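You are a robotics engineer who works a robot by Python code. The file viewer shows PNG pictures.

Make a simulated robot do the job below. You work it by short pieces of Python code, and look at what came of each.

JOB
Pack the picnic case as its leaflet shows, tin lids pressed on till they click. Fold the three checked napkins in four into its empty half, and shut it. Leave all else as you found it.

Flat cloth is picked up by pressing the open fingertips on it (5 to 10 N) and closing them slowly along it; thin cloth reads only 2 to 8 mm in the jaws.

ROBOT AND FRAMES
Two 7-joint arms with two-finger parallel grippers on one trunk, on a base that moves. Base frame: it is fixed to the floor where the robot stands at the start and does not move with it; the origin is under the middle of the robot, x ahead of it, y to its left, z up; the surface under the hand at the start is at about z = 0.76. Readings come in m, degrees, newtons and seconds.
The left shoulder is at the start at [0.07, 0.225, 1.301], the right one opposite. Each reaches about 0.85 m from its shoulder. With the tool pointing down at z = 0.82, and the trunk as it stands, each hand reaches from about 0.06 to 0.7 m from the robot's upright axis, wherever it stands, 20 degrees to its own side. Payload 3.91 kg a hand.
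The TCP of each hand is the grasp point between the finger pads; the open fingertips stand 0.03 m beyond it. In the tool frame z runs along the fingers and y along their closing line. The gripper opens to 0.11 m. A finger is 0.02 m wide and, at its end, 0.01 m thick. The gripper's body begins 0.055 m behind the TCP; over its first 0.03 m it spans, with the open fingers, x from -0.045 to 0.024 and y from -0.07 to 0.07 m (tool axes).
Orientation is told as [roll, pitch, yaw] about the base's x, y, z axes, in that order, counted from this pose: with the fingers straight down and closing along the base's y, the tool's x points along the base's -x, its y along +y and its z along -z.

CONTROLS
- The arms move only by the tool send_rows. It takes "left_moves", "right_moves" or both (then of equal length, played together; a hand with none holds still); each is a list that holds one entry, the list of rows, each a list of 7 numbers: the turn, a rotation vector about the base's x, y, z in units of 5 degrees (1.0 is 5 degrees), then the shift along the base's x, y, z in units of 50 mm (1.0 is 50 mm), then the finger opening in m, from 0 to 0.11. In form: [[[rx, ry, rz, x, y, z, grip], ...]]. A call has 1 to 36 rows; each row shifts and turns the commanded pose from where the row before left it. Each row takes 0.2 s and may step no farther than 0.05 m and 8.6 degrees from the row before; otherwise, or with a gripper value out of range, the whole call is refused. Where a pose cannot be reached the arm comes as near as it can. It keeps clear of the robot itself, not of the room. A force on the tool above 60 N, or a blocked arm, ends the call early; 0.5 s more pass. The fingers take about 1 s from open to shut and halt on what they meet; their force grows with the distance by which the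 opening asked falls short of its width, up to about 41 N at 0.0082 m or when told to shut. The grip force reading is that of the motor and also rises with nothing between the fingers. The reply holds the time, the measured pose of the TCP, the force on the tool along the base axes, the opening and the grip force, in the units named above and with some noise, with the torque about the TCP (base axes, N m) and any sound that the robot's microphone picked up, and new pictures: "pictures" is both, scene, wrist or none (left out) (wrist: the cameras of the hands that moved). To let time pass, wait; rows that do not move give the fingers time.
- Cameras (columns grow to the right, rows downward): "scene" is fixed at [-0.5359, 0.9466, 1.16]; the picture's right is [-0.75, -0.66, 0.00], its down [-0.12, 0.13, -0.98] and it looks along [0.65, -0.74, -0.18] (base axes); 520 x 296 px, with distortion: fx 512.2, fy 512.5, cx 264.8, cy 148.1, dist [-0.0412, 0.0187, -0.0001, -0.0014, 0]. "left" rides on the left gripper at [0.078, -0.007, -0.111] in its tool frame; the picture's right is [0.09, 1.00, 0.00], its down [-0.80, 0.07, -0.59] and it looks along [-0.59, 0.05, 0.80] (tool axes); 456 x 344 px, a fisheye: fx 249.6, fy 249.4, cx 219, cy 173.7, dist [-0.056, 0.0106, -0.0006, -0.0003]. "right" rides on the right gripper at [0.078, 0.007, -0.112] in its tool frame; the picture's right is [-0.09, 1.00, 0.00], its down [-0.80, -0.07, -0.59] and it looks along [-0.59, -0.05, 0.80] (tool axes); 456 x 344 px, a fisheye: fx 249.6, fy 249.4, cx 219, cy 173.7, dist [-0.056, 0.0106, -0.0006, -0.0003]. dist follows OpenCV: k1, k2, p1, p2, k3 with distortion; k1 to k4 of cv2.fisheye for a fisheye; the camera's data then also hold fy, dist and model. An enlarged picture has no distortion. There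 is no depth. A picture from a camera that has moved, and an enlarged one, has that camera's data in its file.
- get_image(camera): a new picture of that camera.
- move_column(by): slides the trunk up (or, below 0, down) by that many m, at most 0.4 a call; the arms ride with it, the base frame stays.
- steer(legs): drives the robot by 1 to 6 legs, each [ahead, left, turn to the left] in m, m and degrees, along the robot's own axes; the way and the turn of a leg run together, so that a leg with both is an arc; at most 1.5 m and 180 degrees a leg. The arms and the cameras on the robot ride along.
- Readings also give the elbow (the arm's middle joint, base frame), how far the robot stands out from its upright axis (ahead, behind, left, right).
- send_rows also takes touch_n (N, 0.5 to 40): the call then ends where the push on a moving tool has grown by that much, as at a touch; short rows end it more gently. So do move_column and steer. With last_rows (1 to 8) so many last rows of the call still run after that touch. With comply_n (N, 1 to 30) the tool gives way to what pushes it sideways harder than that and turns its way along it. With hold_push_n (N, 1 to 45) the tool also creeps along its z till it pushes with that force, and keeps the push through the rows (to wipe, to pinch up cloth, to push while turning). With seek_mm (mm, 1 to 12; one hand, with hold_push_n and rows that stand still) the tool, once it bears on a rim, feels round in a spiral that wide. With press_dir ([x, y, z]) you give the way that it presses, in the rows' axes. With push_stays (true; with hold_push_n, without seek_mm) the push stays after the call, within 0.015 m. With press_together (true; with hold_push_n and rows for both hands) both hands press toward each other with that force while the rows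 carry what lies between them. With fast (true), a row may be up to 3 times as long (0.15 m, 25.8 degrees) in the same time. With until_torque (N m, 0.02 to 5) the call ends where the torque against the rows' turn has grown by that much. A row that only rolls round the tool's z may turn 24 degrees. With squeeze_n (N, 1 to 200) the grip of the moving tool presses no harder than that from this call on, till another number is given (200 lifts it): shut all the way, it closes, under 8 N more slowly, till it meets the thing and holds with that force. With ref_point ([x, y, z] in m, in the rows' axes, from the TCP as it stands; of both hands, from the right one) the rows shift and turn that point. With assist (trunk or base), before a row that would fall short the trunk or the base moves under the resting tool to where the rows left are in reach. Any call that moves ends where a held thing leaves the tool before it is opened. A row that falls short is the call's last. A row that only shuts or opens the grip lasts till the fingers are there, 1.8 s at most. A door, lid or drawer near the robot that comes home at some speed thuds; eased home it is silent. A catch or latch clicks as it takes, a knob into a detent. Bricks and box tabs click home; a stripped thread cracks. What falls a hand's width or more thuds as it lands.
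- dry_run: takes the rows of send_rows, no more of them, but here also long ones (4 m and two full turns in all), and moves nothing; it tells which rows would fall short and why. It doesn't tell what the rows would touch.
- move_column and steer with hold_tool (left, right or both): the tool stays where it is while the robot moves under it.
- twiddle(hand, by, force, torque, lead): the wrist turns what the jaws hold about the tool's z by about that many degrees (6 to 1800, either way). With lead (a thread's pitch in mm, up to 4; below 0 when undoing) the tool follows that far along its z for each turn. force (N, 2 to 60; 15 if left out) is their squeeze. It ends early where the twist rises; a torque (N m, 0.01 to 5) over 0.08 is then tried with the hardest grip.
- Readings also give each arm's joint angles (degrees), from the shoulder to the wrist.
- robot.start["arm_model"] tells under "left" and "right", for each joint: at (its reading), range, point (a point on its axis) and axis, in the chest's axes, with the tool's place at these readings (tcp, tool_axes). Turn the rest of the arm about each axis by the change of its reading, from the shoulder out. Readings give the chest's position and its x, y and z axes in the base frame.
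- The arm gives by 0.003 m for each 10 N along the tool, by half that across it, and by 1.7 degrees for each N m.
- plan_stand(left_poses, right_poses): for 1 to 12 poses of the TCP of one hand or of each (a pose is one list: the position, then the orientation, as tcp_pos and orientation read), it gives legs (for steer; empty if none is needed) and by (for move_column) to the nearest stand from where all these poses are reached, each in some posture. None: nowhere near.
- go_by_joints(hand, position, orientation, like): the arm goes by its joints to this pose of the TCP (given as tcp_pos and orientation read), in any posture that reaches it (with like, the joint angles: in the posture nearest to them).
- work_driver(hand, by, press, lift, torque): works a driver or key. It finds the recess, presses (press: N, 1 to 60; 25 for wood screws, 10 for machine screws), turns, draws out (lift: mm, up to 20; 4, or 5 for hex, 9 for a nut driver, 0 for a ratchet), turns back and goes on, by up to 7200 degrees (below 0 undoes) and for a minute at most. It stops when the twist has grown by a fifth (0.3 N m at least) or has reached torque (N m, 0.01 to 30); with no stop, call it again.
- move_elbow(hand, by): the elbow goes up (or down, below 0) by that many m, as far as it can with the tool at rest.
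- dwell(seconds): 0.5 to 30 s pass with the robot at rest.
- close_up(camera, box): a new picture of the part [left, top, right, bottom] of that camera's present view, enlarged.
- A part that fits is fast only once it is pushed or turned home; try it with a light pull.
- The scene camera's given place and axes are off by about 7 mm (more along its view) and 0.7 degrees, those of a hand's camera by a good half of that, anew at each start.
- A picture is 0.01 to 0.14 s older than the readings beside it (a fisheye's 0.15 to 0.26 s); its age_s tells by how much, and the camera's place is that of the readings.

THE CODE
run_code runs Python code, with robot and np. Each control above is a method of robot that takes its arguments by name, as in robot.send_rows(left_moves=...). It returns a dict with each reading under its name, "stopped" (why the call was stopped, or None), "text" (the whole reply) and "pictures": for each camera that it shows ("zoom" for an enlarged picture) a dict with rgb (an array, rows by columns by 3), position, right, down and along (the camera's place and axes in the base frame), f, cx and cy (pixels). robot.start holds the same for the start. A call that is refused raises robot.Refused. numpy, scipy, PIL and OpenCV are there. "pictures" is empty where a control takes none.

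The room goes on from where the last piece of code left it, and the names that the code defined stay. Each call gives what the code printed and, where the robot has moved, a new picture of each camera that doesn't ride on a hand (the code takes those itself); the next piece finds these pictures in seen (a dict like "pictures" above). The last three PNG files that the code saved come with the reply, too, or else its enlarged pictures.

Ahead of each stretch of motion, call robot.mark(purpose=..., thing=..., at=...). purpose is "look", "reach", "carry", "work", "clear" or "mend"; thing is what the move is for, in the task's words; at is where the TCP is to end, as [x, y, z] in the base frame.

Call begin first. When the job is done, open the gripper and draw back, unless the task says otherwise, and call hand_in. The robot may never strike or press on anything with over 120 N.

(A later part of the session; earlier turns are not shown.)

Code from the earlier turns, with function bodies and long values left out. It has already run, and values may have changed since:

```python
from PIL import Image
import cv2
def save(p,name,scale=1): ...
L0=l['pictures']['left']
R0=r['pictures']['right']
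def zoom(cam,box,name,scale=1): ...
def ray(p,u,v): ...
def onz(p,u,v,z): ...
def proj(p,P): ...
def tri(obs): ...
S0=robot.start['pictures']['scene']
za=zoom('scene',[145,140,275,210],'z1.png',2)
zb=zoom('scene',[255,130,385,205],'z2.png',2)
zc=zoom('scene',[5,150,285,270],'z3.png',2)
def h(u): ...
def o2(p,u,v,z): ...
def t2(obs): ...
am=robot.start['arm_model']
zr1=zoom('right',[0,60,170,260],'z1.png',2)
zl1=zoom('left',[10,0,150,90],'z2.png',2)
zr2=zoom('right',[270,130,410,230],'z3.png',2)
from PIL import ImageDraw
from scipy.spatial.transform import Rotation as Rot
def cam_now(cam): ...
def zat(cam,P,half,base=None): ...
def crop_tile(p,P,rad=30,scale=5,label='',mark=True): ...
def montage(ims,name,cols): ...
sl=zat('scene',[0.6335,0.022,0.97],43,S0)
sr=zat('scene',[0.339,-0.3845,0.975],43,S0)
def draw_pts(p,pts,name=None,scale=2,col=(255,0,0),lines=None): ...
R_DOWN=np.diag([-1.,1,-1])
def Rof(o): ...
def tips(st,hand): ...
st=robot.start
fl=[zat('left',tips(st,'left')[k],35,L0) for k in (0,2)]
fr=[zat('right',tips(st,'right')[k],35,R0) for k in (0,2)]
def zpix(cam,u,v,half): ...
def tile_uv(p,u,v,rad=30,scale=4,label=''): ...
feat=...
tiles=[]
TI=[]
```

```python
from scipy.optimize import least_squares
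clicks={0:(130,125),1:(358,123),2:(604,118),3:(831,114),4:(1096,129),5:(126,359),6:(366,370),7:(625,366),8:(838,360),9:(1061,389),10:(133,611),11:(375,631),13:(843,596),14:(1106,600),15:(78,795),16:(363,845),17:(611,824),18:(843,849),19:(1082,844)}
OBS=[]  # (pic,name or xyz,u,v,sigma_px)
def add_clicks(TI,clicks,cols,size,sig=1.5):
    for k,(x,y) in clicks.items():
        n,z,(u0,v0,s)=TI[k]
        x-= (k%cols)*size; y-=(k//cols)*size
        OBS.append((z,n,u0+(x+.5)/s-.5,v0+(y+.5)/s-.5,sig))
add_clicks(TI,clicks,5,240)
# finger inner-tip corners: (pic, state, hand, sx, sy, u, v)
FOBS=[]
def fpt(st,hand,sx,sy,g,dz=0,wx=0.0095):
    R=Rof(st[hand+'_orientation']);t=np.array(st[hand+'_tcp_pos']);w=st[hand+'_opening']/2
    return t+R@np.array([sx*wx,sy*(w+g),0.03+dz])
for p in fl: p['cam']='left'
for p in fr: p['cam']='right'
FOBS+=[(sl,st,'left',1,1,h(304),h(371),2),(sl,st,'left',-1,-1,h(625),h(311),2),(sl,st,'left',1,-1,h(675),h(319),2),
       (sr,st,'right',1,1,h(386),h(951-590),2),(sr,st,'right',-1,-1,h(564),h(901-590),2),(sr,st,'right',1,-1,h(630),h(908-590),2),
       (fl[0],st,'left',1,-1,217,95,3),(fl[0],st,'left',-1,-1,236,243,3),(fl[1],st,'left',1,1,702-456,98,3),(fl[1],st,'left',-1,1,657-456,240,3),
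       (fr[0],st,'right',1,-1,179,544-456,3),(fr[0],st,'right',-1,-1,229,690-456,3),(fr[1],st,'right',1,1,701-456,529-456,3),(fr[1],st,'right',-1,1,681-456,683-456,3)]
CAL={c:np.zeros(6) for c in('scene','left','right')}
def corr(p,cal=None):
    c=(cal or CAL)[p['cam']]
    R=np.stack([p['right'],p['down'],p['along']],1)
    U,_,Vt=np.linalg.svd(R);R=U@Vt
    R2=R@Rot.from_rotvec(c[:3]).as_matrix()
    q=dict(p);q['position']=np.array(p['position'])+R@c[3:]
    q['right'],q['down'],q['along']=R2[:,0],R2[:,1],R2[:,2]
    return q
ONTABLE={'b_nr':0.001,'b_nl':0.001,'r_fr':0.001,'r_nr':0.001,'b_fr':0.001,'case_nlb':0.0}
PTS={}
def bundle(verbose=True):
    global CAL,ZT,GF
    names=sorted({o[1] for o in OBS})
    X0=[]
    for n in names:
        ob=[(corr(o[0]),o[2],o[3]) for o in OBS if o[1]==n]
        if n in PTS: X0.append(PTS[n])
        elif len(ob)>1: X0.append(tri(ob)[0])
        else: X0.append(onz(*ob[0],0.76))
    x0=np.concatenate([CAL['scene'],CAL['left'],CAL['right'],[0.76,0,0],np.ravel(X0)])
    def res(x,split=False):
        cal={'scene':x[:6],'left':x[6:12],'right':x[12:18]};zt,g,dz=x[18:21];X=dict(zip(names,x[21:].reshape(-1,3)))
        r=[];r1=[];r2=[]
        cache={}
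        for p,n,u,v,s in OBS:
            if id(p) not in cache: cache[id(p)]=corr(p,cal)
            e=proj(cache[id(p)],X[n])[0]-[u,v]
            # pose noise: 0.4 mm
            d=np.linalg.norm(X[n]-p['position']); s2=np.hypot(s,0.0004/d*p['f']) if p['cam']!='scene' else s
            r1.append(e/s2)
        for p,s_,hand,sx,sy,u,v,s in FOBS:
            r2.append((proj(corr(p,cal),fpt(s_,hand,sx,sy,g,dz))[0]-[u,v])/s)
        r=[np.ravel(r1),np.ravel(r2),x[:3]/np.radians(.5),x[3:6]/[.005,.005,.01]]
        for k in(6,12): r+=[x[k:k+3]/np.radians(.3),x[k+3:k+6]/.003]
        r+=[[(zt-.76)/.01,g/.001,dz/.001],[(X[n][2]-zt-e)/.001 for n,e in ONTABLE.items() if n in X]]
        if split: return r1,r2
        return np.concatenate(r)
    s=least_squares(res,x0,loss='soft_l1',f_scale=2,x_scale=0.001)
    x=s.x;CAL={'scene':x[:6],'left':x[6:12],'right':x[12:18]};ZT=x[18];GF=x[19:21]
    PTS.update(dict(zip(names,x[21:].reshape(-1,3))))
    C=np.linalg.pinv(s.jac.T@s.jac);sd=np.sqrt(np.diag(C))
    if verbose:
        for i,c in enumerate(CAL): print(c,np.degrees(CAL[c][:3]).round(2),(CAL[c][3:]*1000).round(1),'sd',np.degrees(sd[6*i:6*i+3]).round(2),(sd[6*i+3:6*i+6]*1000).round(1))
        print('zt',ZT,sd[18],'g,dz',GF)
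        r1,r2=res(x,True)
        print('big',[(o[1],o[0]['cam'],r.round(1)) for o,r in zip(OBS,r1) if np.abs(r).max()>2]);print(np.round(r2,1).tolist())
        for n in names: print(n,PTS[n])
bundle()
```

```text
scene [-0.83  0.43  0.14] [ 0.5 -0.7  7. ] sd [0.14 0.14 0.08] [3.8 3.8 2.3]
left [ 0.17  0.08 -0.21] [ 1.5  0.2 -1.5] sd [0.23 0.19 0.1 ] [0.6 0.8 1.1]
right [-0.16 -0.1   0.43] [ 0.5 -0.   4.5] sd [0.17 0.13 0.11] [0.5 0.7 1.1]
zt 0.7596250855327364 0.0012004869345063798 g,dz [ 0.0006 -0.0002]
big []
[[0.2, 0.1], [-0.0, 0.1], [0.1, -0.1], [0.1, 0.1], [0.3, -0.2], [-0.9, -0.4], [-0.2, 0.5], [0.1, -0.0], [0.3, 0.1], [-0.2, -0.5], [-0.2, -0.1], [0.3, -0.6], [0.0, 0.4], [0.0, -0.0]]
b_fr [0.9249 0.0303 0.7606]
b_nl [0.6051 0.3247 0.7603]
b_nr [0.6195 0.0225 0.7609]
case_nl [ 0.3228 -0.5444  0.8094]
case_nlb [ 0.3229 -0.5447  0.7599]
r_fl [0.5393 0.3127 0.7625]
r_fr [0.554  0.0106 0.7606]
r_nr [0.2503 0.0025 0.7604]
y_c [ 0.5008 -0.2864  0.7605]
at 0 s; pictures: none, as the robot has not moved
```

```python
def t2(obs): return tri([(corr(p),h(u),h(v)) for p,u,v in obs])
def o2(p,u,v,z): return onz(corr(p),h(u),h(v),z)
print('bottle A cap',t2([(za,152,90),(L0,325,342)]))
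print('bottle B cap',t2([(za,516,169),(R0,851,381)]))
print('green tin top',t2([(za,401,137),(L0,184,277)]))
print('green lid top',t2([(za,394,327),(L0,330,112)]))
print('blue tin top',t2([(za,846,325),(R0,866,217)]))
print('red tin top',t2([(zb,491,234),(R0,494,217)]))
print('cup1 top',t2([(zb,268,251),(R0,773,198)]))
print('cup2 top',t2([(zb,729,146),(R0,296,181)]))
print('blue lid',t2([(zb,361,277),(R0,437,325)]))
print('red lid',t2([(zb,222,233),(R0,417,415)]))
def ortho(p,z,x0,x1,y0,y1,res=0.001,grid=0.05,name=None,raw=False):
    # top view: up = +x, left = +y
    q=corr(p)
    xs=np.arange(x1,x0,-res);ys=np.arange(y1,y0,-res)
    X,Y=np.meshgrid(xs,ys,indexing='ij')
    P=np.stack([X.ravel(),Y.ravel(),np.full(X.size,z)],1)
    uv=proj(q,P); bad=((P-q['position'])@q['along'])<0.01; uv[bad]=-100
    uv=uv.reshape(X.shape+(2,)).astype(np.float32)
    im=cv2.remap(p['rgb'],uv[...,0],uv[...,1],cv2.INTER_CUBIC)
    if raw: return im
    im=Image.fromarray(im);d=ImageDraw.Draw(im)
    if grid:
        for x in np.arange(np.ceil(x0/grid)*grid,x1,grid):
            r=(x1-x)/res; d.text((0,r-5),f'{x:.2f}',fill=(255,0,255))
            for y in np.arange(np.ceil(y0/grid)*grid,y1,grid):
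                c=(y1-y)/res; d.line([(c-3,r),(c+3,r)],fill=(255,0,255));d.line([(c,r-3),(c,r+3)],fill=(255,0,255))
        for y in np.arange(np.ceil(y0/grid)*grid,y1,grid): d.text(((y1-y)/res-12,0),f'{y:.2f}',fill=(255,0,255))
    if name: im.save(name)
    return im
ortho(zr1,0.8094,0.25,0.75,-1.1,-0.45,0.0006,name='z1.png')
ortho(L0,0.76,0.35,1.05,-0.45,0.45,0.0009,name='z2.png')
ortho(R0,0.76,0.15,0.7,-0.7,0.3,0.0009,name='z3.png')
```

```text
bottle A cap (array([ 0.728 , -0.0341,  0.8497]), array([0.0005, 0.0005]))
bottle B cap (array([ 0.5138, -0.0284,  0.8469]), array([0.0034, 0.0034]))
green tin top (array([ 0.7062, -0.1402,  0.8172]), array([0.0007, 0.0007]))
green lid top (array([ 0.6063, -0.0469,  0.7728]), array([0.0007, 0.0007]))
blue tin top (array([ 0.3705, -0.0449,  0.8119]), array([0.0027, 0.0027]))
red tin top (array([ 0.3731, -0.3535,  0.8136]), array([0.0019, 0.0019]))
cup1 top (array([ 0.3511, -0.1806,  0.8393]), array([0.0012, 0.0012]))
cup2 top (array([ 0.3285, -0.4553,  0.8407]), array([0.0003, 0.0003]))
blue lid (array([ 0.4707, -0.3964,  0.7739]), array([0.0012, 0.0012]))
red lid (array([ 0.5652, -0.4221,  0.7736]), array([0.0036, 0.0036]))
at 0 s; pictures: z1.png, z2.png, z3.png
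```

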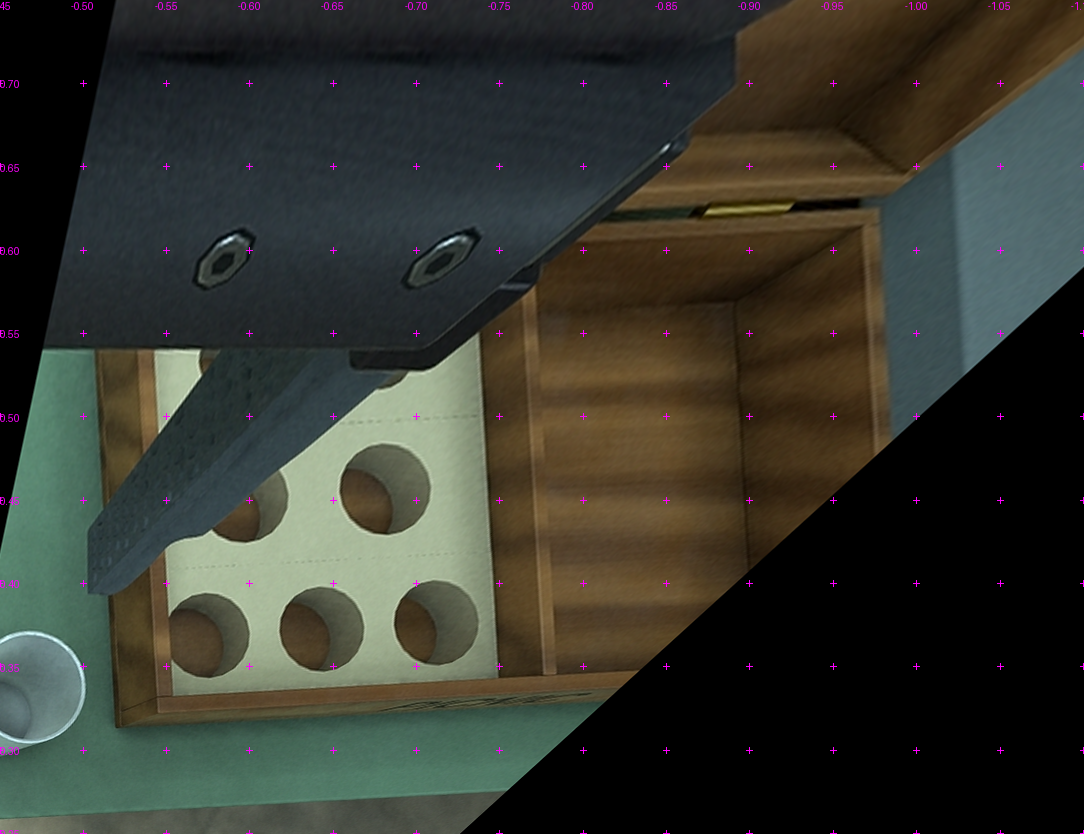

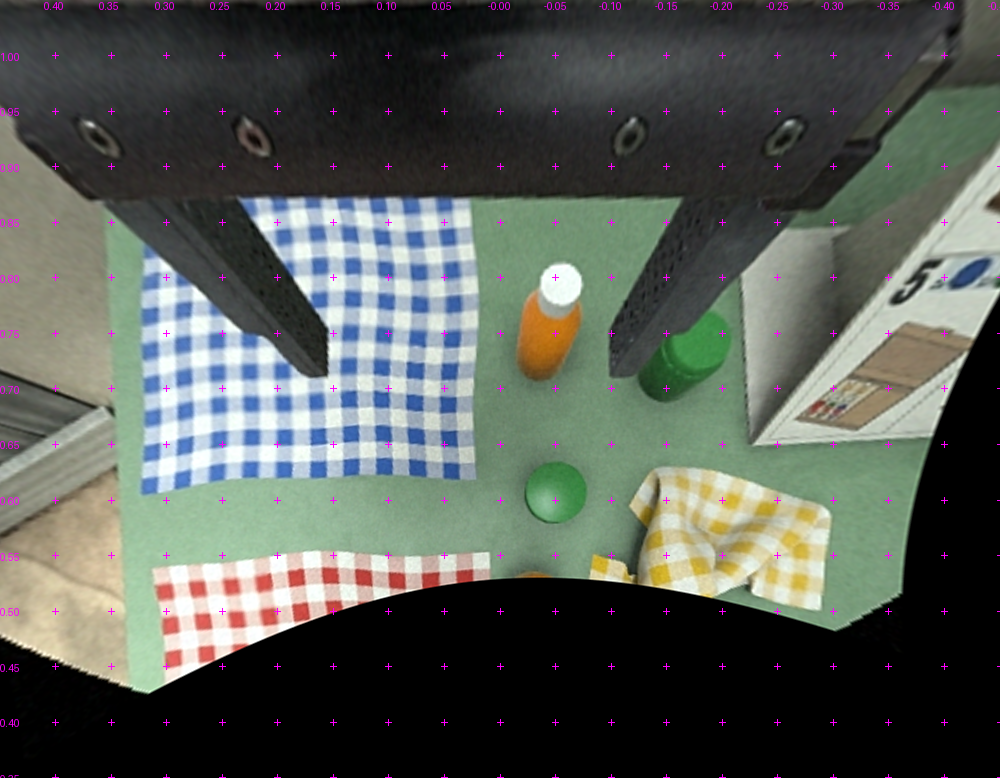

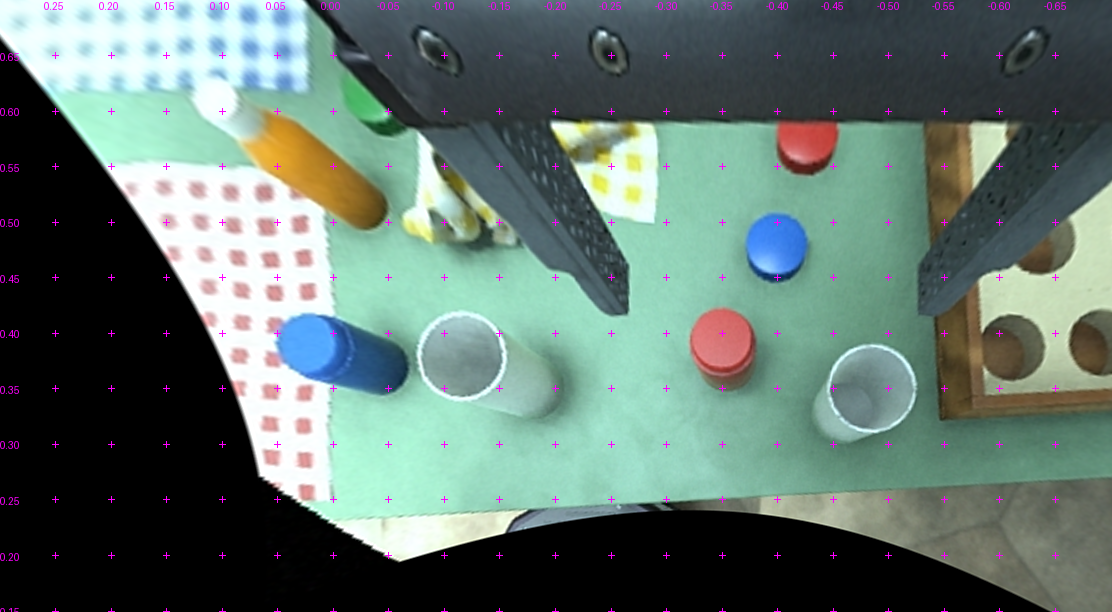

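```python
from scipy.ndimage import map_coordinates, gaussian_filter
def circ(c,r,n=72,a0=0,a1=360):
    a=np.radians(np.linspace(a0,a1,n));return np.stack([c[0]+r*np.cos(a),c[1]+r*np.sin(a),np.full(n,c[2])],1)
def edge_pts(p,c,r,w=0.003,a0=0,a1=360,n=90,sig=1.0):
    q=corr(p);img=gaussian_filter(p['rgb'].astype(float),(sig,sig,0));H,W=img.shape[:2]
    out=[]
    ts=np.linspace(-w,w,41)
    for a in np.radians(np.linspace(a0,a1,n,endpoint=False)):
        P=np.stack([c[0]+(r+ts)*np.cos(a),c[1]+(r+ts)*np.sin(a),np.full(len(ts),c[2])],1)
        uv=proj(q,P)
        if uv.min()<2 or uv[:,0].max()>W-3 or uv[:,1].max()>H-3: continue
        v=np.stack([map_coordinates(img[...,k],[uv[:,1],uv[:,0]],order=1) for k in range(3)],1)
        g=np.linalg.norm(np.gradient(v,axis=0),axis=1);k=np.argmax(g[1:-1])+1
        d=(g[k-1]-g[k+1])/(2*(g[k-1]-2*g[k]+g[k+1])-1e-9); d=np.clip(d,-1,1)
        t=ts[k]+d*(ts[1]-ts[0])
        out.append([c[0]+(r+t)*np.cos(a),c[1]+(r+t)*np.sin(a),c[2]])
    return np.array(out)
def fitc(p,c,r,w=0.004,fixr=False,a0=0,a1=360,ret=False):
    c=np.array(c,float)
    for ww in (w,w*0.6,0.0012):
        E=edge_pts(p,c,r,ww,a0,a1)
        f=lambda x:np.hypot(E[:,0]-x[0],E[:,1]-x[1])-(r if fixr else x[2])
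        s=least_squares(f,[c[0],c[1],r],loss='cauchy',f_scale=0.0003,x_scale=0.001)
        c[:2]=s.x[:2]; r=r if fixr else s.x[2]
    inl=np.abs(s.fun)<0.0004
    if ret: return c,r,inl.mean(),E[inl]
    return c,r,inl.mean()
def overlay(p,curves,scale=1,col=(255,0,255),dots=True):
    q=corr(p)
    im=Image.fromarray(p['rgb']).resize((p['rgb'].shape[1]*scale,p['rgb'].shape[0]*scale),Image.LANCZOS)
    d=ImageDraw.Draw(im)
    for L in curves:
        uv=(proj(q,L)+.5)*scale-.5
        if dots:
            for a in uv: d.ellipse([a[0]-.8,a[1]-.8,a[0]+.8,a[1]+.8],fill=col)
        else: d.line([tuple(a) for a in uv],fill=col)
    return im
def zw(cam,P,half,base=None):
    p=base if base is not None else cam_now(cam)
    p['cam']=cam
    u,v=proj(corr(p),P)[0]
    return zpix(cam,u,v,half)
# side profile in the scene camera: (pixel col,row) -> (radial offset, z) on the vertical plane through the axis
def prof(p,c,u,v):
    q=corr(p);o=q['position'];n=np.array([c[0]-o[0],c[1]-o[1],0]);n/=np.linalg.norm(n);w=ray(q,u,v)
    P=o+w*((np.array([c[0],c[1],0])-o)@n)/(w@n); return (P-np.array([c[0],c[1],0]))@np.array([n[1],-n[0],0]),P[2]
OBJ={'botA':[0.728,-0.034],'botB':[0.514,-0.028],'tinG':[0.706,-0.140],'tinB':[0.3705,-0.045],'tinR':[0.373,-0.3535],'cup1':[0.351,-0.1806],'cup2':[0.3285,-0.4553],'lidG':[0.606,-0.047],'lidB':[0.4707,-0.3964],'lidR':[0.565,-0.422]}
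SZ={}
ims=[]
for n,c in OBJ.items():
    z=zw('scene',[c[0],c[1],0.80],43,S0);SZ[n]=z
    q=corr(z);o=q['position'];nn=np.array([c[0]-o[0],c[1]-o[1],0]);nn/=np.linalg.norm(nn);e=np.array([nn[1],-nn[0],0])
    ss=np.arange(-0.04,0.04,0.00027);zs=np.arange(0.865,0.745,-0.00027)
    S,Z=np.meshgrid(ss,zs);P=np.array([c[0],c[1],0])+S.reshape(-1,1)*e+Z.reshape(-1,1)*np.array([0,0,1])
    uv=proj(q,P).reshape(S.shape+(2,)).astype(np.float32)
    im=Image.fromarray(cv2.remap(z['rgb'],uv[...,0],uv[...,1],cv2.INTER_CUBIC));d=ImageDraw.Draw(im)
    for zz in np.arange(0.75,0.861,0.01):
        r=(0.865-zz)/0.00027;d.text((0,r-5),f'{zz:.2f}',fill=(255,0,255))
        for s in np.arange(-0.03,0.031,0.01): x=(s+0.04)/0.00027;d.ellipse([x-1,r-1,x+1,r+1],fill=(255,0,255))
    d.text((100,0),n,fill=(255,255,0));ims.append(im)
montage(ims,'z1.png',5)
```

```text
at 0 s; pictures: z1.png
```

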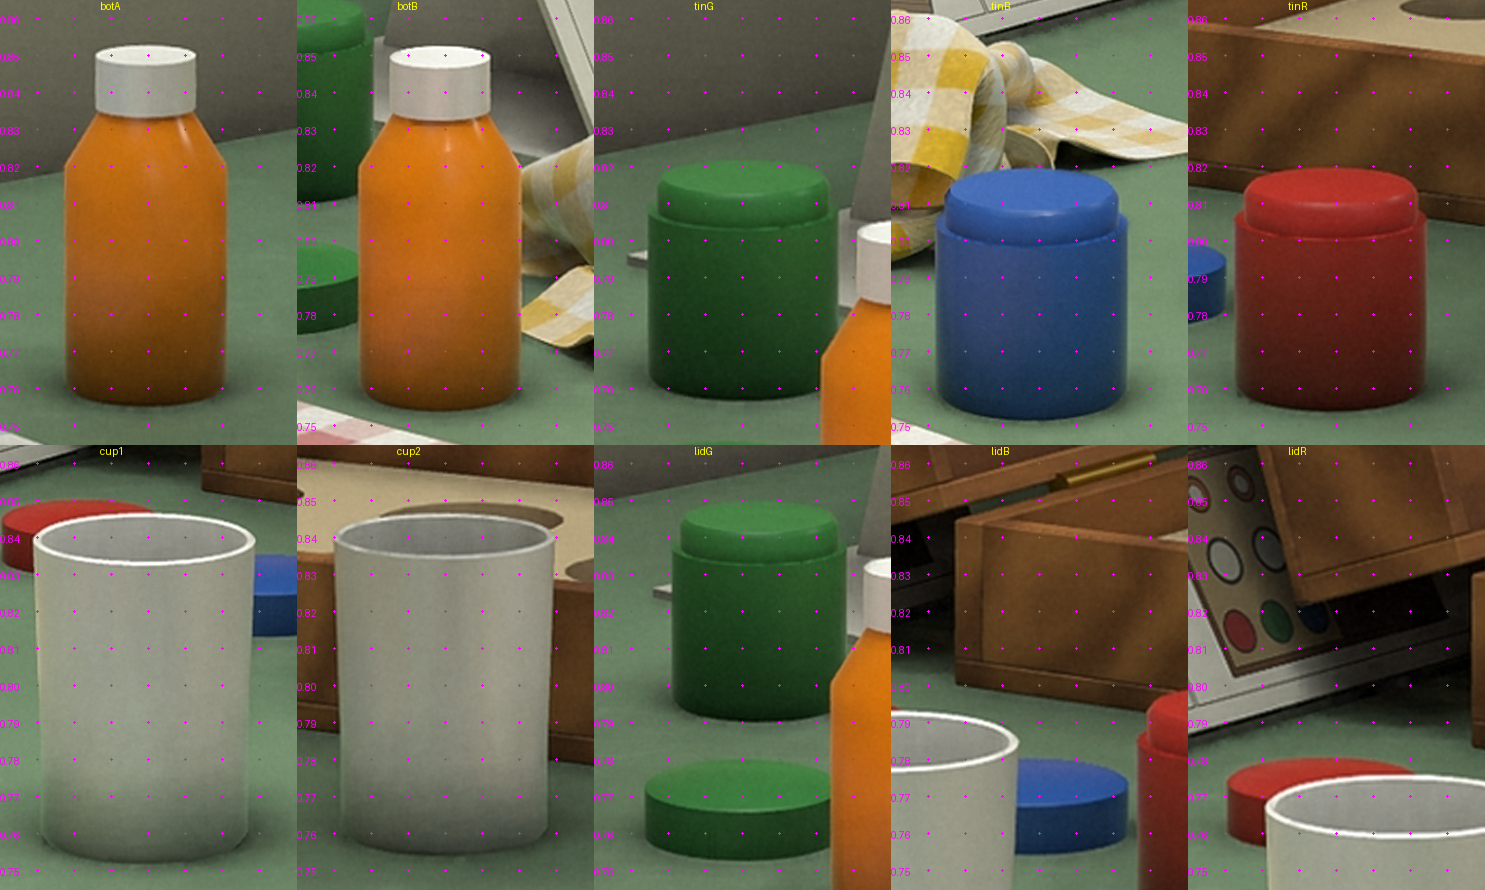

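```python
zs1=zpix('scene',335,148,43); zs2=zpix('scene',295,110,80); 
zr3=zpix('right',60,150,45)
save(zs1,'z1.png',2);save(zs2,'z2.png',2);save(zr3,'z3.png',2)
for n,z,r in (('botA',0.85,0.0135),('tinG',0.815,0.0225),('lidG',0.774,0.027),('botB',0.85,0.0135)):
    p=zw('left',OBJ[n]+[z],30,L0); print(n,fitc(p,OBJ[n]+[z],r))
for n,z,r in (('tinR',0.815,0.0225),('tinB',0.815,0.0225),('lidB',0.774,0.027),('cup1',0.84,0.030),('cup2',0.84,0.03),('botB',0.85,0.0135)):
    p=zw('right',OBJ[n]+[z],38,R0); print(n,fitc(p,OBJ[n]+[z],r))
```

```text
botA (array([ 0.7288, -0.0342,  0.85  ]), np.float64(0.013458633206936754), np.float64(0.9888888888888889))
tinG (array([ 0.7083, -0.142 ,  0.815 ]), np.float64(0.02478288678841098), np.float64(0.6444444444444445))
lidG (array([ 0.6058, -0.0468,  0.774 ]), np.float64(0.026320363536086615), np.float64(0.9444444444444444))
Traceback (most recent call last):
  File "code11", line 6, in <module>
    p=zw('left',OBJ[n]+[z],30,L0); print(n,fitc(p,OBJ[n]+[z],r))
                                           ~~~~^^^^^^^^^^^^^^^^
  File "code10", line 24, in fitc
    s=least_squares(f,[c[0],c[1],r],loss='cauchy',f_scale=0.0003,x_scale=0.001)
  File "code10", line 23, in <lambda>
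    f=lambda x:np.hypot(E[:,0]-x[0],E[:,1]-x[1])-(r if fixr else x[2])
                        ~^^^^^
IndexError: too many indices for array: array is 1-dimensional, but 2 were indexed
at 0 s; pictures: z1.png, z2.png, z3.png
```

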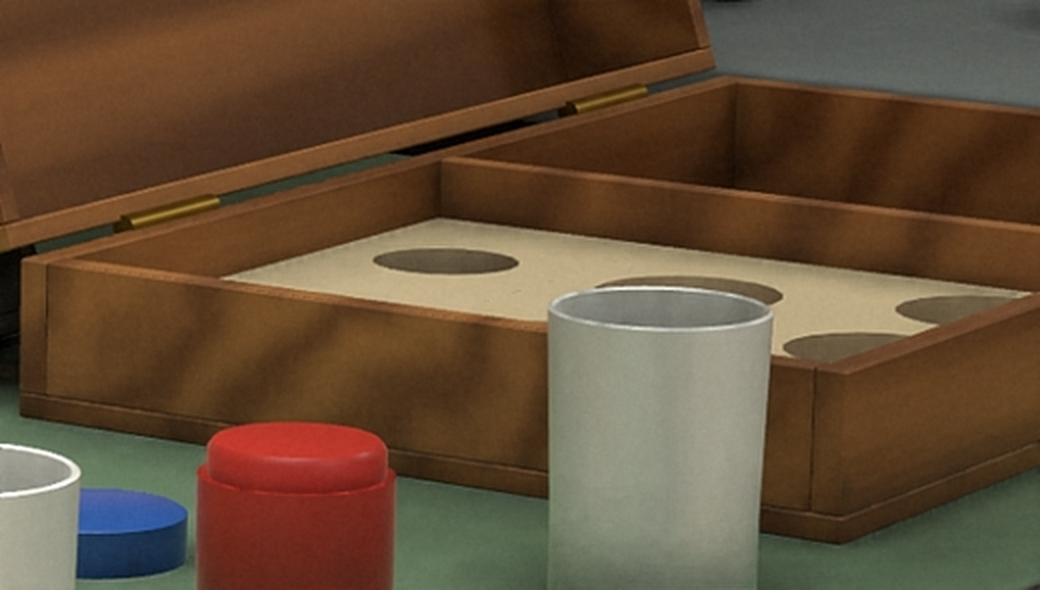

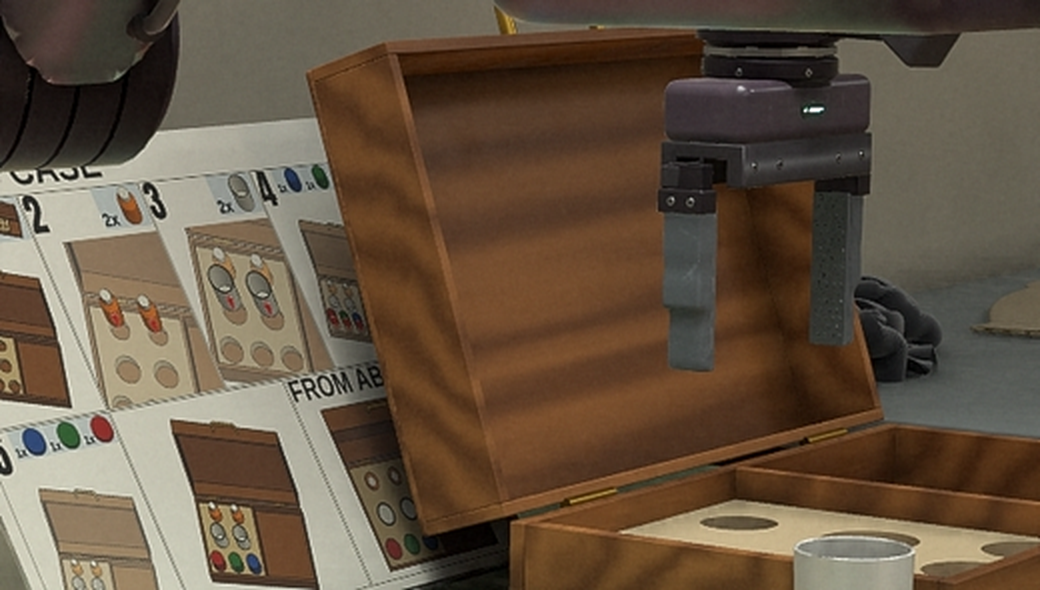

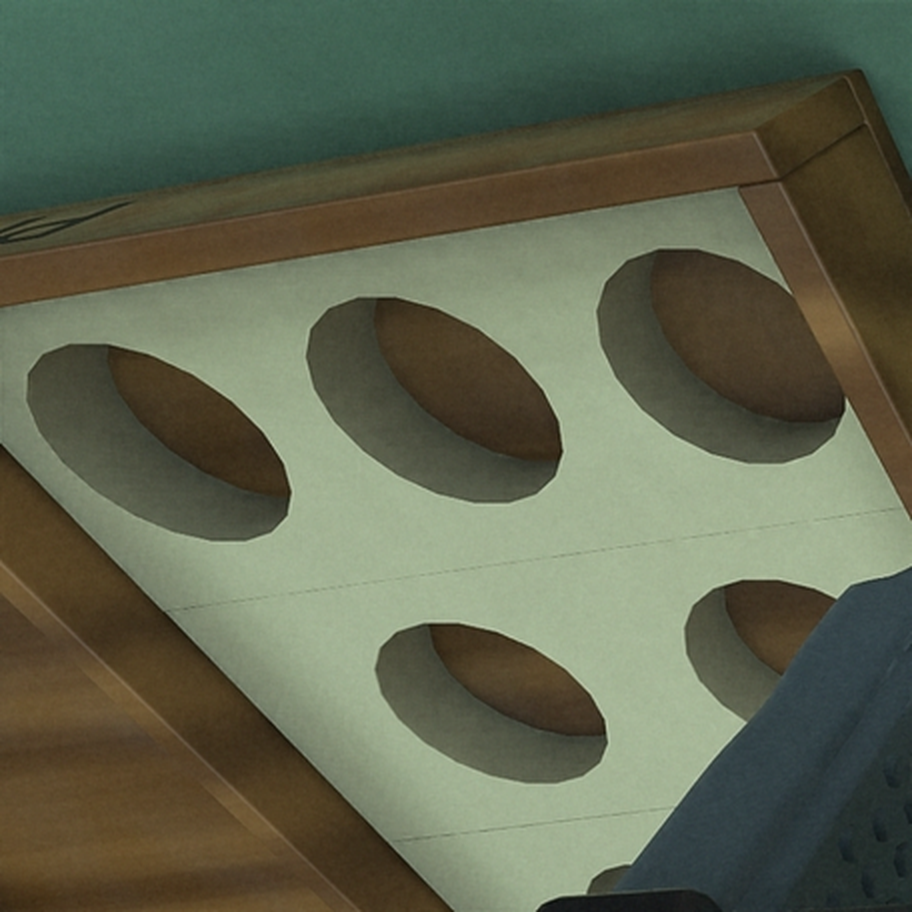

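```python
for n,z,r in (('tinR',0.815,0.0225),('tinB',0.815,0.0225),('lidB',0.774,0.027),('cup1',0.84,0.030),('cup2',0.84,0.03),('botB',0.85,0.0135)):
    p=zw('right',OBJ[n]+[z],38,R0); print(n,fitc(p,OBJ[n]+[z],r))
print('hole MR',t2([(zs1,687,295),(zr3,492,703)]))
print('hole FR',t2([(zs1,987,311),(zr3,159,442)]))
for z in (0.786,0.788,0.79,0.792):
    print(z)
    for n,(u,v),r in (('FR',(159,442),.028),('FM',(435,400),.028),('MR',(492,703),.030)):
        c=o2(zr3,u,v,z); print('  ',n,fitc(zr3,c,r,0.006))
    print('   BR from scene',o2(zs1,446,261,z), 'corner',o2(zs1,441,218,z))
for n,(u,v) in dict(fl=(22,262),nl=(850,375),fr=(722,76),div=(445,158)).items(): print(n,o2(zs1,u,v,0.81))
print('fl bottom',o2(zs1,22,415,0.76))
print('fr',t2([(zs1,722,76),(zr1,217,789)]), o2(zr1,217,789,0.81))
```

```text
tinR (array([ 0.3745, -0.3531,  0.815 ]), np.float64(0.022045471947779033), np.float64(0.9111111111111111))
tinB (array([ 0.3704, -0.0424,  0.815 ]), np.float64(0.021974104392818827), np.float64(0.8222222222222222))
lidB (array([ 0.4729, -0.3969,  0.774 ]), np.float64(0.026311499478509973), np.float64(1.0))
cup1 (array([ 0.3513, -0.1798,  0.84  ]), np.float64(0.027839068289630602), np.float64(1.0))
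cup2 (array([ 0.3297, -0.4571,  0.84  ]), np.float64(0.02988249203135637), np.float64(1.0))
botB (array([ 0.5146, -0.0275,  0.85  ]), np.float64(0.013511526930682088), np.float64(0.8333333333333334))
hole MR (array([ 0.4704, -0.7021,  0.7897]), array([0.0008, 0.0008]))
hole FR (array([ 0.3831, -0.7335,  0.7912]), array([0.0002, 0.0002]))
0.786
   FR (array([ 0.3865, -0.7404,  0.786 ]), np.float64(0.027495512265068828), np.float64(0.9222222222222223))
   FM (array([ 0.3824, -0.6657,  0.786 ]), np.float64(0.027529949584557116), np.float64(0.9777777777777777))
   MR (array([ 0.4736, -0.707 ,  0.786 ]), np.float64(0.029629124925100832), np.float64(0.9111111111111111))
   BR from scene [ 0.5718 -0.7173  0.786 ] corner [ 0.6172 -0.7818  0.786 ]
0.788
   FR (array([ 0.3857, -0.738 ,  0.788 ]), np.float64(0.027309299321659444), np.float64(0.9333333333333333))
   FM (array([ 0.3816, -0.6637,  0.788 ]), np.float64(0.02734331631275207), np.float64(0.9777777777777777))
   MR (array([ 0.4722, -0.7048,  0.788 ]), np.float64(0.029428294108065238), np.float64(0.9111111111111111))
   BR from scene [ 0.5659 -0.7084  0.788 ] corner [ 0.611  -0.7726  0.788 ]
0.79
   FR (array([ 0.3849, -0.7355,  0.79  ]), np.float64(0.027122435455448287), np.float64(0.9333333333333333))
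   FM (array([ 0.3808, -0.6618,  0.79  ]), np.float64(0.027156829268002936), np.float64(0.9777777777777777))
   MR (array([ 0.4708, -0.7025,  0.79  ]), np.float64(0.02922719520122814), np.float64(0.9222222222222223))
   BR from scene [ 0.56   -0.6995  0.79  ] corner [ 0.6049 -0.7634  0.79  ]
0.792
   FR (array([ 0.384, -0.733,  0.792]), np.float64(0.02693583886519323), np.float64(0.9333333333333333))
   FM (array([ 0.38  , -0.6598,  0.792 ]), np.float64(0.02697006909626475), np.float64(0.9777777777777777))
   MR (array([ 0.4694, -0.7003,  0.792 ]), np.float64(0.029026456711982743), np.float64(0.9222222222222223))
   BR from scene [ 0.5541 -0.6906  0.792 ] corner [ 0.5987 -0.7541  0.792 ]
fl [ 0.5982 -0.5252  0.81  ]
nl [ 0.3197 -0.541   0.81  ]
fr [ 0.628  -0.9782  0.81  ]
div [ 0.6055 -0.7659  0.81  ]
fl bottom [ 0.6042 -0.5338  0.76  ]
fr (array([ 0.623 , -0.9709,  0.8114]), array([0.0005, 0.0005])) [ 0.6244 -0.9742  0.81  ]
at 0 s; pictures: 060_zoom.png, 061_zoom.png, 062_zoom.png
```

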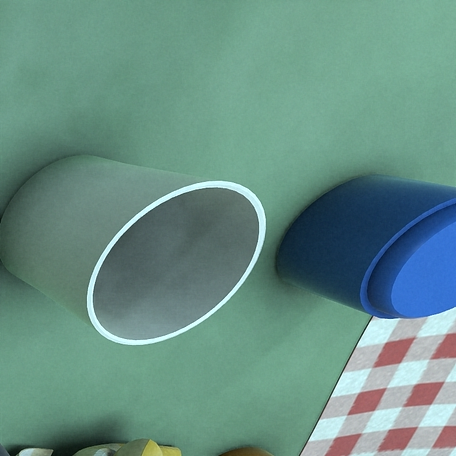

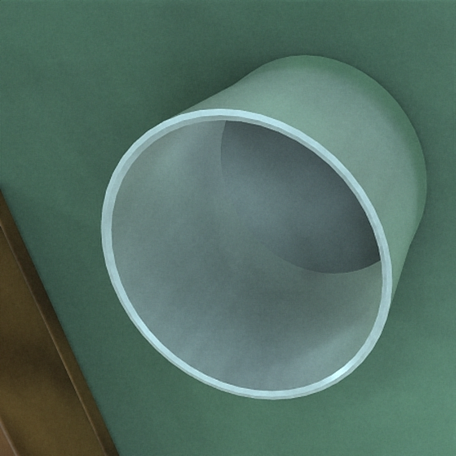

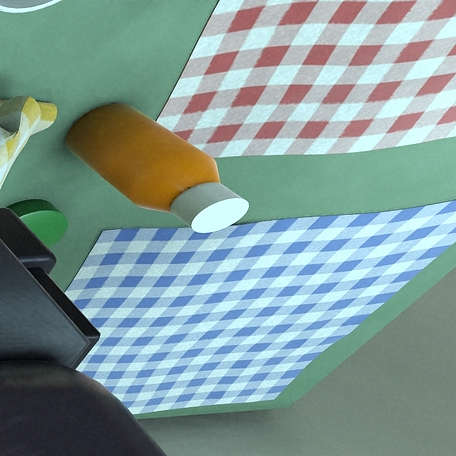

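```python
def fk_chest(hand,q,full=False):
    m=am[hand];T=np.eye(4);pts=[]
    for i in range(7):
        a=np.array(m['axis'][i]);a=a/np.linalg.norm(a);p=np.array(m['point'][i])
        pts.append(T[:3,:3]@p+T[:3,3])
        R=Rot.from_rotvec(a*np.radians(q[i]-m['at'][i])).as_matrix()
        A=np.eye(4);A[:3,:3]=R;A[:3,3]=p-R@p;T=T@A
    P=T[:3,:3]@np.array(m['tcp'])+T[:3,3];R=T[:3,:3]@np.array(m['tool_axes']).T
    return (P,R,np.array(pts)) if full else (P,R)
def chest(stand,zc):
    x,y,hd=stand;R=Rot.from_euler('z',hd,degrees=True).as_matrix();return np.array([x,y,zc])+R@[0.005,0,0],R
def ik(hand,P,o,stand,zc,q0=None,margin=5):
    c,Rc=chest(stand,zc);Pl=Rc.T@(np.array(P)-c);Rl=Rc.T@Rof(o)
    rg=np.array(am[hand]['range']);lo=rg[:,0]+margin;hi=rg[:,1]-margin
    q0=np.clip(np.array(q0 if q0 is not None else am[hand]['at'],float),lo+.1,hi-.1)
    def f(q):
        p,R=fk_chest(hand,q)
        return np.concatenate([(p-Pl)*1000,Rot.from_matrix(R@Rl.T).as_rotvec()*200,(q-(lo+hi)/2)/(hi-lo)*0.3])
    s=least_squares(f,q0,bounds=(lo,hi),max_nfev=60)
    e=np.linalg.norm(s.fun[:6]);_,_,pts=fk_chest(hand,s.x,True)
    return e,s.x,(Rc@pts[3])+c
for n,(u,v) in dict(colL=(382,120),colM=(420,120),colR=(457,120),lowL=(372,200),lowM=(421,200),lowR=(455,200),chestbl=(290,62)).items():
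    q=corr(S0);w=ray(q,u,v);print(n,[ (q['position']+w*(yy-q['position'][1])/w[1]).round(3) for yy in (0.05,0,-0.05)])
HOLE={'FL':[0.3767,-0.588],'FM':[0.3808,-0.6618],'FR':[0.3849,-0.7355],'ML':[0.4657,-0.611],'MR':[0.4708,-0.7025],'BL':[0.554,-0.606],'BR':[0.559,-0.698]}
OBJ.update({'botA':[0.7288,-0.0342],'botB':[0.5146,-0.0275],'tinG':[0.7075,-0.141],'tinB':[0.3704,-0.0424],'tinR':[0.3745,-0.3531],'cup1':[0.3513,-0.1798],'cup2':[0.3297,-0.4571],'lidG':[0.6058,-0.0468],'lidB':[0.4729,-0.3969],'lidR':[0.566,-0.422]})
for stand,zc in (((0.1,-0.05,0),1.25),((0.1,-0.12,15),1.25),((0.1,-0.1,10),1.2)):
    print(stand,zc)
    for n,c in list(OBJ.items())[:4]+[('lidG',OBJ['lidG'])]+list(HOLE.items())[::2]:
        out=[]
        for yaw in (-90,-45,0,45,90):
            e,q,el=ik('right',c+[0.83],[0,0,yaw],stand,zc);out.append(f'{e:4.0f}')
            if yaw==45: qq=q.round(0);ee=el.round(2)
        print('  ',n,out,qq,ee)
```

```text
colL [array([-0.06 ,  0.05 ,  1.022]), array([-0.034,  0.   ,  1.015]), array([-0.007, -0.05 ,  1.007])]
colM [array([-0.138,  0.05 ,  1.029]), array([-0.116,  0.   ,  1.022]), array([-0.094, -0.05 ,  1.015])]
colR [array([-0.206,  0.05 ,  1.036]), array([-0.188,  0.   ,  1.029]), array([-0.17 , -0.05 ,  1.022])]
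lowL [array([-0.046,  0.05 ,  0.858]), array([-0.019,  0.   ,  0.841]), array([ 0.009, -0.05 ,  0.824])]
lowM [array([-0.149,  0.05 ,  0.878]), array([-0.128,  0.   ,  0.863]), array([-0.106, -0.05 ,  0.847])]
lowR [array([-0.213,  0.05 ,  0.891]), array([-0.195,  0.   ,  0.876]), array([-0.178, -0.05 ,  0.861])]
chestbl [array([0.167, 0.05 , 1.129]), array([ 0.207, -0.   ,  1.127]), array([ 0.246, -0.05 ,  1.126])]
(0.1, -0.05, 0) 1.25
   botA ['   0', '   0', '   0', '   0', '   0'] [ 53. -17. -15.  26. -15. -81.  -8.] [ 0.41 -0.18  1.1 ]
   botB ['   0', ' 221', ' 172', ' 172', ' 172'] [-61. 142.  36. 127. -25.  -2. 122.] [ 0.39 -0.45  1.36]
   tinG ['   0', '   0', '   0', '   0', ' 173'] [ 64.   2. -52.  25. -78. -42.  55.] [ 0.45 -0.27  1.13]
   tinB ['   0', '   0', '   0', '   0', '   0'] [ -11.    8.  -44.  117.  -10. -104.    9.] [ 0.13 -0.3   0.95]
   lidG ['   0', '   0', ' 183', ' 183', ' 183'] [-61. 142.  36. 118. -24.   2. 117.] [ 0.39 -0.45  1.36]
   FL ['   0', '   0', '   0', '   0', '   0'] [  2. 103. -49. 101. -42.   5.  52.] [ 0.18 -0.57  1.3 ]
   FR ['   0', '   0', '   0', '   0', '   0'] [ -2.  87. -29.  61. -61.  12.  19.] [ 0.19 -0.57  1.22]
   MR ['   0', '   0', '   0', '   0', '   0'] [ 31.  71. -37.  47. -76.  -8.  12.] [ 0.24 -0.55  1.17]
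   BR ['   0', '   0', '   0', '   0', '  50'] [  73.   50. -118.   19.  -62.   33.   25.] [ 0.36 -0.49  1.18]
(0.1, -0.12, 15) 1.25
   botA ['   0', '   0', '   0', '   0', '   0'] [ 66.  -5. -35.  12. -65. -56.  50.] [ 0.49 -0.21  1.15]
   botB ['   0', ' 225', ' 154', ' 149', ' 149'] [-61. 142.  34. 125. -26.  -1. 135.] [ 0.48 -0.43  1.36]
   tinG ['   0', '  15', '   0', '   0', ' 124'] [ 70.  22. -84.  52. -77. -13.  88.] [ 0.51 -0.34  1.16]
   tinB ['   0', '   0', '   0', '   0', '   0'] [ -11.    7.  -43.  116.   -9. -104.   22.] [ 0.19 -0.35  0.95]
   lidG ['   0', '   0', ' 150', ' 147', ' 147'] [-61. 142.  33. 115. -26.   3. 130.] [ 0.48 -0.43  1.36]
   FL ['   9', '   9', '   0', '   0', '   0'] [-15. 119. -67. 116.  -6.   3.  71.] [ 0.33 -0.57  1.38]
   FR ['   0', '   0', '   0', '   0', '   0'] [  3. 111. -83.  88. -11.  23.  58.] [ 0.3  -0.59  1.34]
   MR ['   0', '   0', '   0', '   0', '   0'] [ 14. 104. -71.  83. -35.  19.  53.] [ 0.29 -0.6   1.31]
   BR ['   0', '   0', '   0', '   0', '   0'] [ -2.  85. -26.  61. -63.   9.  34.] [ 0.32 -0.6   1.22]
(0.1, -0.1, 10) 1.2
   botA ['   0', '   0', '   0', '   0', ' 181'] [  85.  -13. -133.   22.  -66.   36.  100.] [ 0.48 -0.18  1.16]
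   botB ['   4', '   4', ' 137', ' 132', ' 132'] [-61. 142.  42. 125. -32.   1. 134.] [ 0.46 -0.44  1.31]
   tinG ['   0', '  28', ' 114', ' 114', ' 114'] [-61. 142.  34. 102. -31.  10. 117.] [ 0.46 -0.44  1.31]
   tinB ['   7', '   7', '   7', '   0', '   0'] [  84.    9. -107.  116.  -76.  -13.  161.] [ 0.51 -0.28  1.17]
   lidG ['   0', '   0', ' 136', ' 134', ' 134'] [-61. 142.  40. 115. -31.   5. 128.] [ 0.46 -0.44  1.31]
   FL ['  33', '   0', '   0', '   0', '   0'] [ 19. 120. -75. 118. -33.   6.  60.] [ 0.21 -0.58  1.33]
   FR ['   0', '   0', '   0', '   0', '   0'] [  3. 116. -72.  89. -22.  27.  53.] [ 0.26 -0.58  1.31]
   MR ['   0', '   0', '   0', '   0', '   0'] [ 17. 104. -59.  82. -51.  19.  44.] [ 0.25 -0.6   1.26]
   BR ['   0', '   0', '   0', '   0', '   0'] [ 32.  81. -42.  55. -77.  -1.  26.] [ 0.3  -0.59  1.16]
at 0 s; pictures: none, as the robot has not moved
```

```python
poses=[OBJ['botA']+[0.825,0,0,20],OBJ['botA']+[0.92,0,0,20],OBJ['tinG']+[0.82,0,0,45],OBJ['tinB']+[0.82,0,0,45],OBJ['tinB']+[0.9,0,0,45],OBJ['cup2']+[0.84,0,0,0],OBJ['cup2']+[0.93,0,0,0],HOLE['BR']+[0.83,0,0,3],HOLE['FR']+[0.825,0,0,-42],HOLE['FL']+[0.9,0,0,-42],OBJ['lidG']+[0.792,0,0,20],OBJ['cup1']+[0.93,0,0,20]]
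r=robot.plan_stand(right_poses=poses);print(r['text'])
seeds=[[30,30,-30,60,-30,-60,20],[20,70,-30,70,-70,-10,40],[0,10,-30,110,-10,-100,0],[50,0,-20,40,-20,-80,0],[-20,90,8,120,-70,-5,120]]
def ikb(hand,P,o,stand,zc,margin=5):
    best=None
    for s in seeds:
        s=np.array(s,float)
        if hand=='left': s=s*[1,1,-1,1,-1,1,-1]
        r=ik(hand,P,o,stand,zc,s,margin)
        if best is None or r[0]<best[0]-0.5: best=r
        if r[0]<0.5: break
    return best
for stand,zc in (((0.12,-0.12,15),1.27),((0.10,-0.12,20),1.25)):
    print(stand,zc)
    for p in poses:
        e,q,el=ikb('right',p[:3],p[3:],stand,zc);print(np.round(p,2),round(e,1),q.round(0),el.round(2))
```

```text
legs: [[0.225, -0.15, 0.0], [0.0, 0.0, 30.0]]
by: 0.1
(0.12, -0.12, 15) 1.27
[ 0.73 -0.03  0.82  0.    0.   20.  ] 0.0 [ 59.  -2. -35.  22. -66. -58.  79.] [ 0.5  -0.23  1.13]
[ 0.73 -0.03  0.92  0.    0.   20.  ] 0.0 [  49.  -11.    6.   45.  -70. -103.   69.] [ 0.46 -0.2   1.09]
[ 0.71 -0.14  0.82  0.    0.   45.  ] 0.0 [ 33.   2.   2.  56. -73. -89.  40.] [ 0.42 -0.28  1.03]
[ 0.37 -0.04  0.82  0.    0.   45.  ] 0.0 [ -8.  13. -53. 113.   9. -99.  15.] [ 0.23 -0.37  0.98]
[ 0.37 -0.04  0.9   0.    0.   45.  ] 2.8 [  80.   10. -105.  118.  -79.  -16.  167.] [ 0.54 -0.27  1.22]
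[ 0.33 -0.46  0.84  0.    0.    0.  ] 0.0 [ 10. 111. -86. 136. -16. -23. 113.] [ 0.31 -0.6   1.36]
[ 0.33 -0.46  0.93  0.    0.    0.  ] 28.3 [  95.  142. -117.  139.  -79.  -16.  102.] [ 0.08 -0.57  1.24]
[ 0.56 -0.7   0.83  0.    0.    3.  ] 0.0 [ 12.  28.  74.  62. -64. -95.  -0.] [ 0.34 -0.45  1.02]
[  0.38  -0.74   0.82   0.     0.   -42.  ] 0.0 [   5.   15.   98.   82.  -45. -100.    4.] [ 0.29 -0.41  0.99]
[  0.38  -0.59   0.9    0.     0.   -42.  ] 0.0 [ 28. 126. -90. 123. -28.   3. 145.] [ 0.24 -0.58  1.41]
[ 0.61 -0.05  0.79  0.    0.   20.  ] 0.0 [ 20.  -6. -11.  70. -64. -91.  71.] [ 0.35 -0.25  1.  ]
[ 0.35 -0.18  0.93  0.    0.   20.  ] 35.1 [  15.   43.  -85.  139.   72. -110.   10.] [ 0.36 -0.48  1.05]
(0.1, -0.12, 20) 1.25
[ 0.73 -0.03  0.82  0.    0.   20.  ] 0.0 [ 52.   2. -15.  33. -66. -75.  73.] [ 0.48 -0.23  1.08]
[ 0.73 -0.03  0.92  0.    0.   20.  ] 0.0 [  44.  -10.   10.   58.  -52. -108.   49.] [ 0.43 -0.19  1.05]
[ 0.71 -0.14  0.82  0.    0.   45.  ] 0.0 [ 30.  -0.  14.  64. -64. -98.  27.] [ 0.4  -0.25  1.  ]
[ 0.37 -0.04  0.82  0.    0.   45.  ] 0.0 [  -9.   14.  -48.  118.   12. -102.   12.] [ 0.23 -0.37  0.96]
[ 0.37 -0.04  0.9   0.    0.   45.  ] 6.3 [  83.   18. -103.  122.  -79.  -13.  167.] [ 0.54 -0.28  1.21]
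[ 0.33 -0.46  0.84  0.    0.    0.  ] 0.0 [ 12. 118. -90. 137. -13. -19. 114.] [ 0.31 -0.57  1.37]
[ 0.33 -0.46  0.93  0.    0.    0.  ] 31.2 [  88.  142. -108.  139.  -79.   -9.  106.] [ 0.1  -0.57  1.25]
[ 0.56 -0.7   0.83  0.    0.    3.  ] 0.0 [ 11.  28.  80.  66. -49. -99. -15.] [ 0.35 -0.43  1.  ]
[  0.38  -0.74   0.82   0.     0.   -42.  ] 0.0 [   6.   21.  107.   80.  -56. -104.   11.] [ 0.31 -0.41  0.98]
[  0.38  -0.59   0.9    0.     0.   -42.  ] 0.0 [ 26. 132. -92. 123. -25.   8. 147.] [ 0.24 -0.56  1.42]
[ 0.61 -0.05  0.79  0.    0.   20.  ] 0.0 [ 14.  -6.  -7.  81. -34. -97.  41.] [ 0.32 -0.24  0.97]
[ 0.35 -0.18  0.93  0.    0.   20.  ] 51.9 [ 74.  55. -96. 139. -79. -12. 167.] [ 0.49 -0.47  1.2 ]
at 0 s; pictures: scene
```

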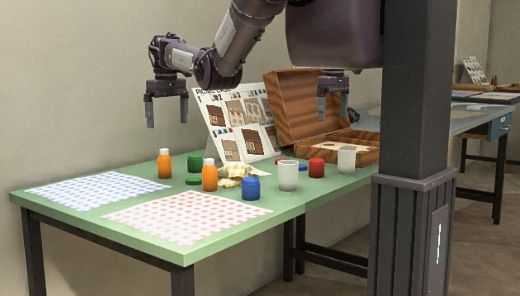

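```python
ST=dict(robot.start)
def pose(hand,s=None):
    s=s or ST
    return np.array(s[hand+'_tcp_pos'],float),Rof(s[hand+'_orientation'])
def ori(R): return Rot.from_matrix(R@R_DOWN.T).as_euler('xyz',degrees=True)
def long_rows(P0,R0_,wps,grip=0.08):
    rows=[]
    for P,R in wps:
        rows.append(list(np.degrees(Rot.from_matrix(R@R0_.T).as_rotvec())/5)+list((np.array(P)-P0)/0.05)+[grip]);P0=np.array(P);R0_=R
    return rows
def to_now(P,R,stand,zc):
    x,y,hd=ST['robot x, y, heading'];Rn=Rot.from_euler('z',hd,degrees=True).as_matrix();Rs=Rot.from_euler('z',stand[2],degrees=True).as_matrix()
    M=Rn@Rs.T
    return M@(np.array(P)-[stand[0],stand[1],zc])+[x,y,ST['chest position'][2]],M@R
def dry_at(stand,zc,rp=None,lp=None):
    n=max(len(rp or []),len(lp or []));kw={}
    for hand,pp in(('right',rp),('left',lp)):
        if pp:
            pp=list(pp)+[pp[-1]]*(n-len(pp))
            w=[to_now(p[:3],Rof(p[3:]),stand,zc) for p in pp]
            kw[hand+'_moves']=[long_rows(*pose(hand),w)]
    return robot.dry_run(**kw)
def job(o,hl,zp,y0,y1,zt=0.92,pitch=0):
    return [OBJ[o]+[zt,0,pitch,y0],OBJ[o]+[zp,0,pitch,y0],OBJ[o]+[zt,0,pitch,y0],HOLE[hl]+[zt,0,pitch,y1],HOLE[hl]+[zp+.006,0,pitch,y1],HOLE[hl]+[zt,0,pitch,y1]]
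stand=(0.11,-0.07,3);zc=1.24
park=[[0.45,0.3,1.0,0,0,0]]
r=dry_at(stand,zc,[[0.42,-0.3,0.97,0,0,0]]+job('botB','BR',0.825,20,3)+job('botA','BL',0.825,20,3),park);print(r['text']);print(r.keys())
r=dry_at(stand,zc,[[0.42,-0.3,0.97,0,0,0]]+job('cup1','MR',0.84,20,3)+job('cup2','ML',0.84,3,3),park);print(r['text'])
r=dry_at(stand,zc,[[0.42,-0.3,0.97,0,0,0]]+job('tinB','FR',0.82,20,-42,0.9)+job('tinR','FL',0.82,0,-42,0.9),park);print(r['text'])
```

```text
left hand would fall short: row 1, 2, 3, 4, 5, 6, 7, 8, 9, 10, 11, 12, 13 (row 1: the arm would meet the robot's body; short by 0.385 m and 2.0 degrees; another posture of the arm reaches the last pose; with assist the robot looks for a place from which the rows are in reach)
right hand would fall short: row 2, 3, 4, 5, 6, 8, 9, 10, 11 (row 2: joint 1, 2, 7 at its end (1 is at the shoulder); short by 0.159 m and 11.0 degrees; another posture of the arm reaches the last pose; with assist the robot looks for a place from which the rows are in reach)
dict_keys(['stopped', 'text', 'left hand would fall short', 'right hand would fall short', 'pictures'])
left hand would fall short: row 1, 2, 3, 4, 5, 6, 7, 8, 9, 10, 11, 12, 13 (row 1: the arm would meet the robot's body; short by 0.385 m and 2.0 degrees; another posture of the arm reaches the last pose; with assist the robot looks for a place from which the rows are in reach)
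right hand would fall short: row 2, 3, 4, 5, 8, 9, 10, 11 (row 2: joint 1, 4 at its end (1 is at the shoulder); short by 0.132 m and 18.0 degrees; another posture of the arm reaches the last pose; with assist the robot looks for a place from which the rows are in reach)
left hand would fall short: row 1, 2, 3, 4, 5, 6, 7, 8, 9, 10, 11, 12, 13 (row 1: the arm would meet the robot's body; short by 0.385 m and 2.0 degrees; another posture of the arm reaches the last pose; with assist the robot looks for a place from which the rows are in reach)
right hand would fall short: row 2, 3, 4, 5, 6, 8, 11, 13 (row 2: joint 1, 4, 7 at its end (1 is at the shoulder); short by 0.213 m and 15.0 degrees; another posture of the arm reaches the last pose; with assist the robot looks for a place from which the rows are in reach)
at 0 s; pictures: scene
```

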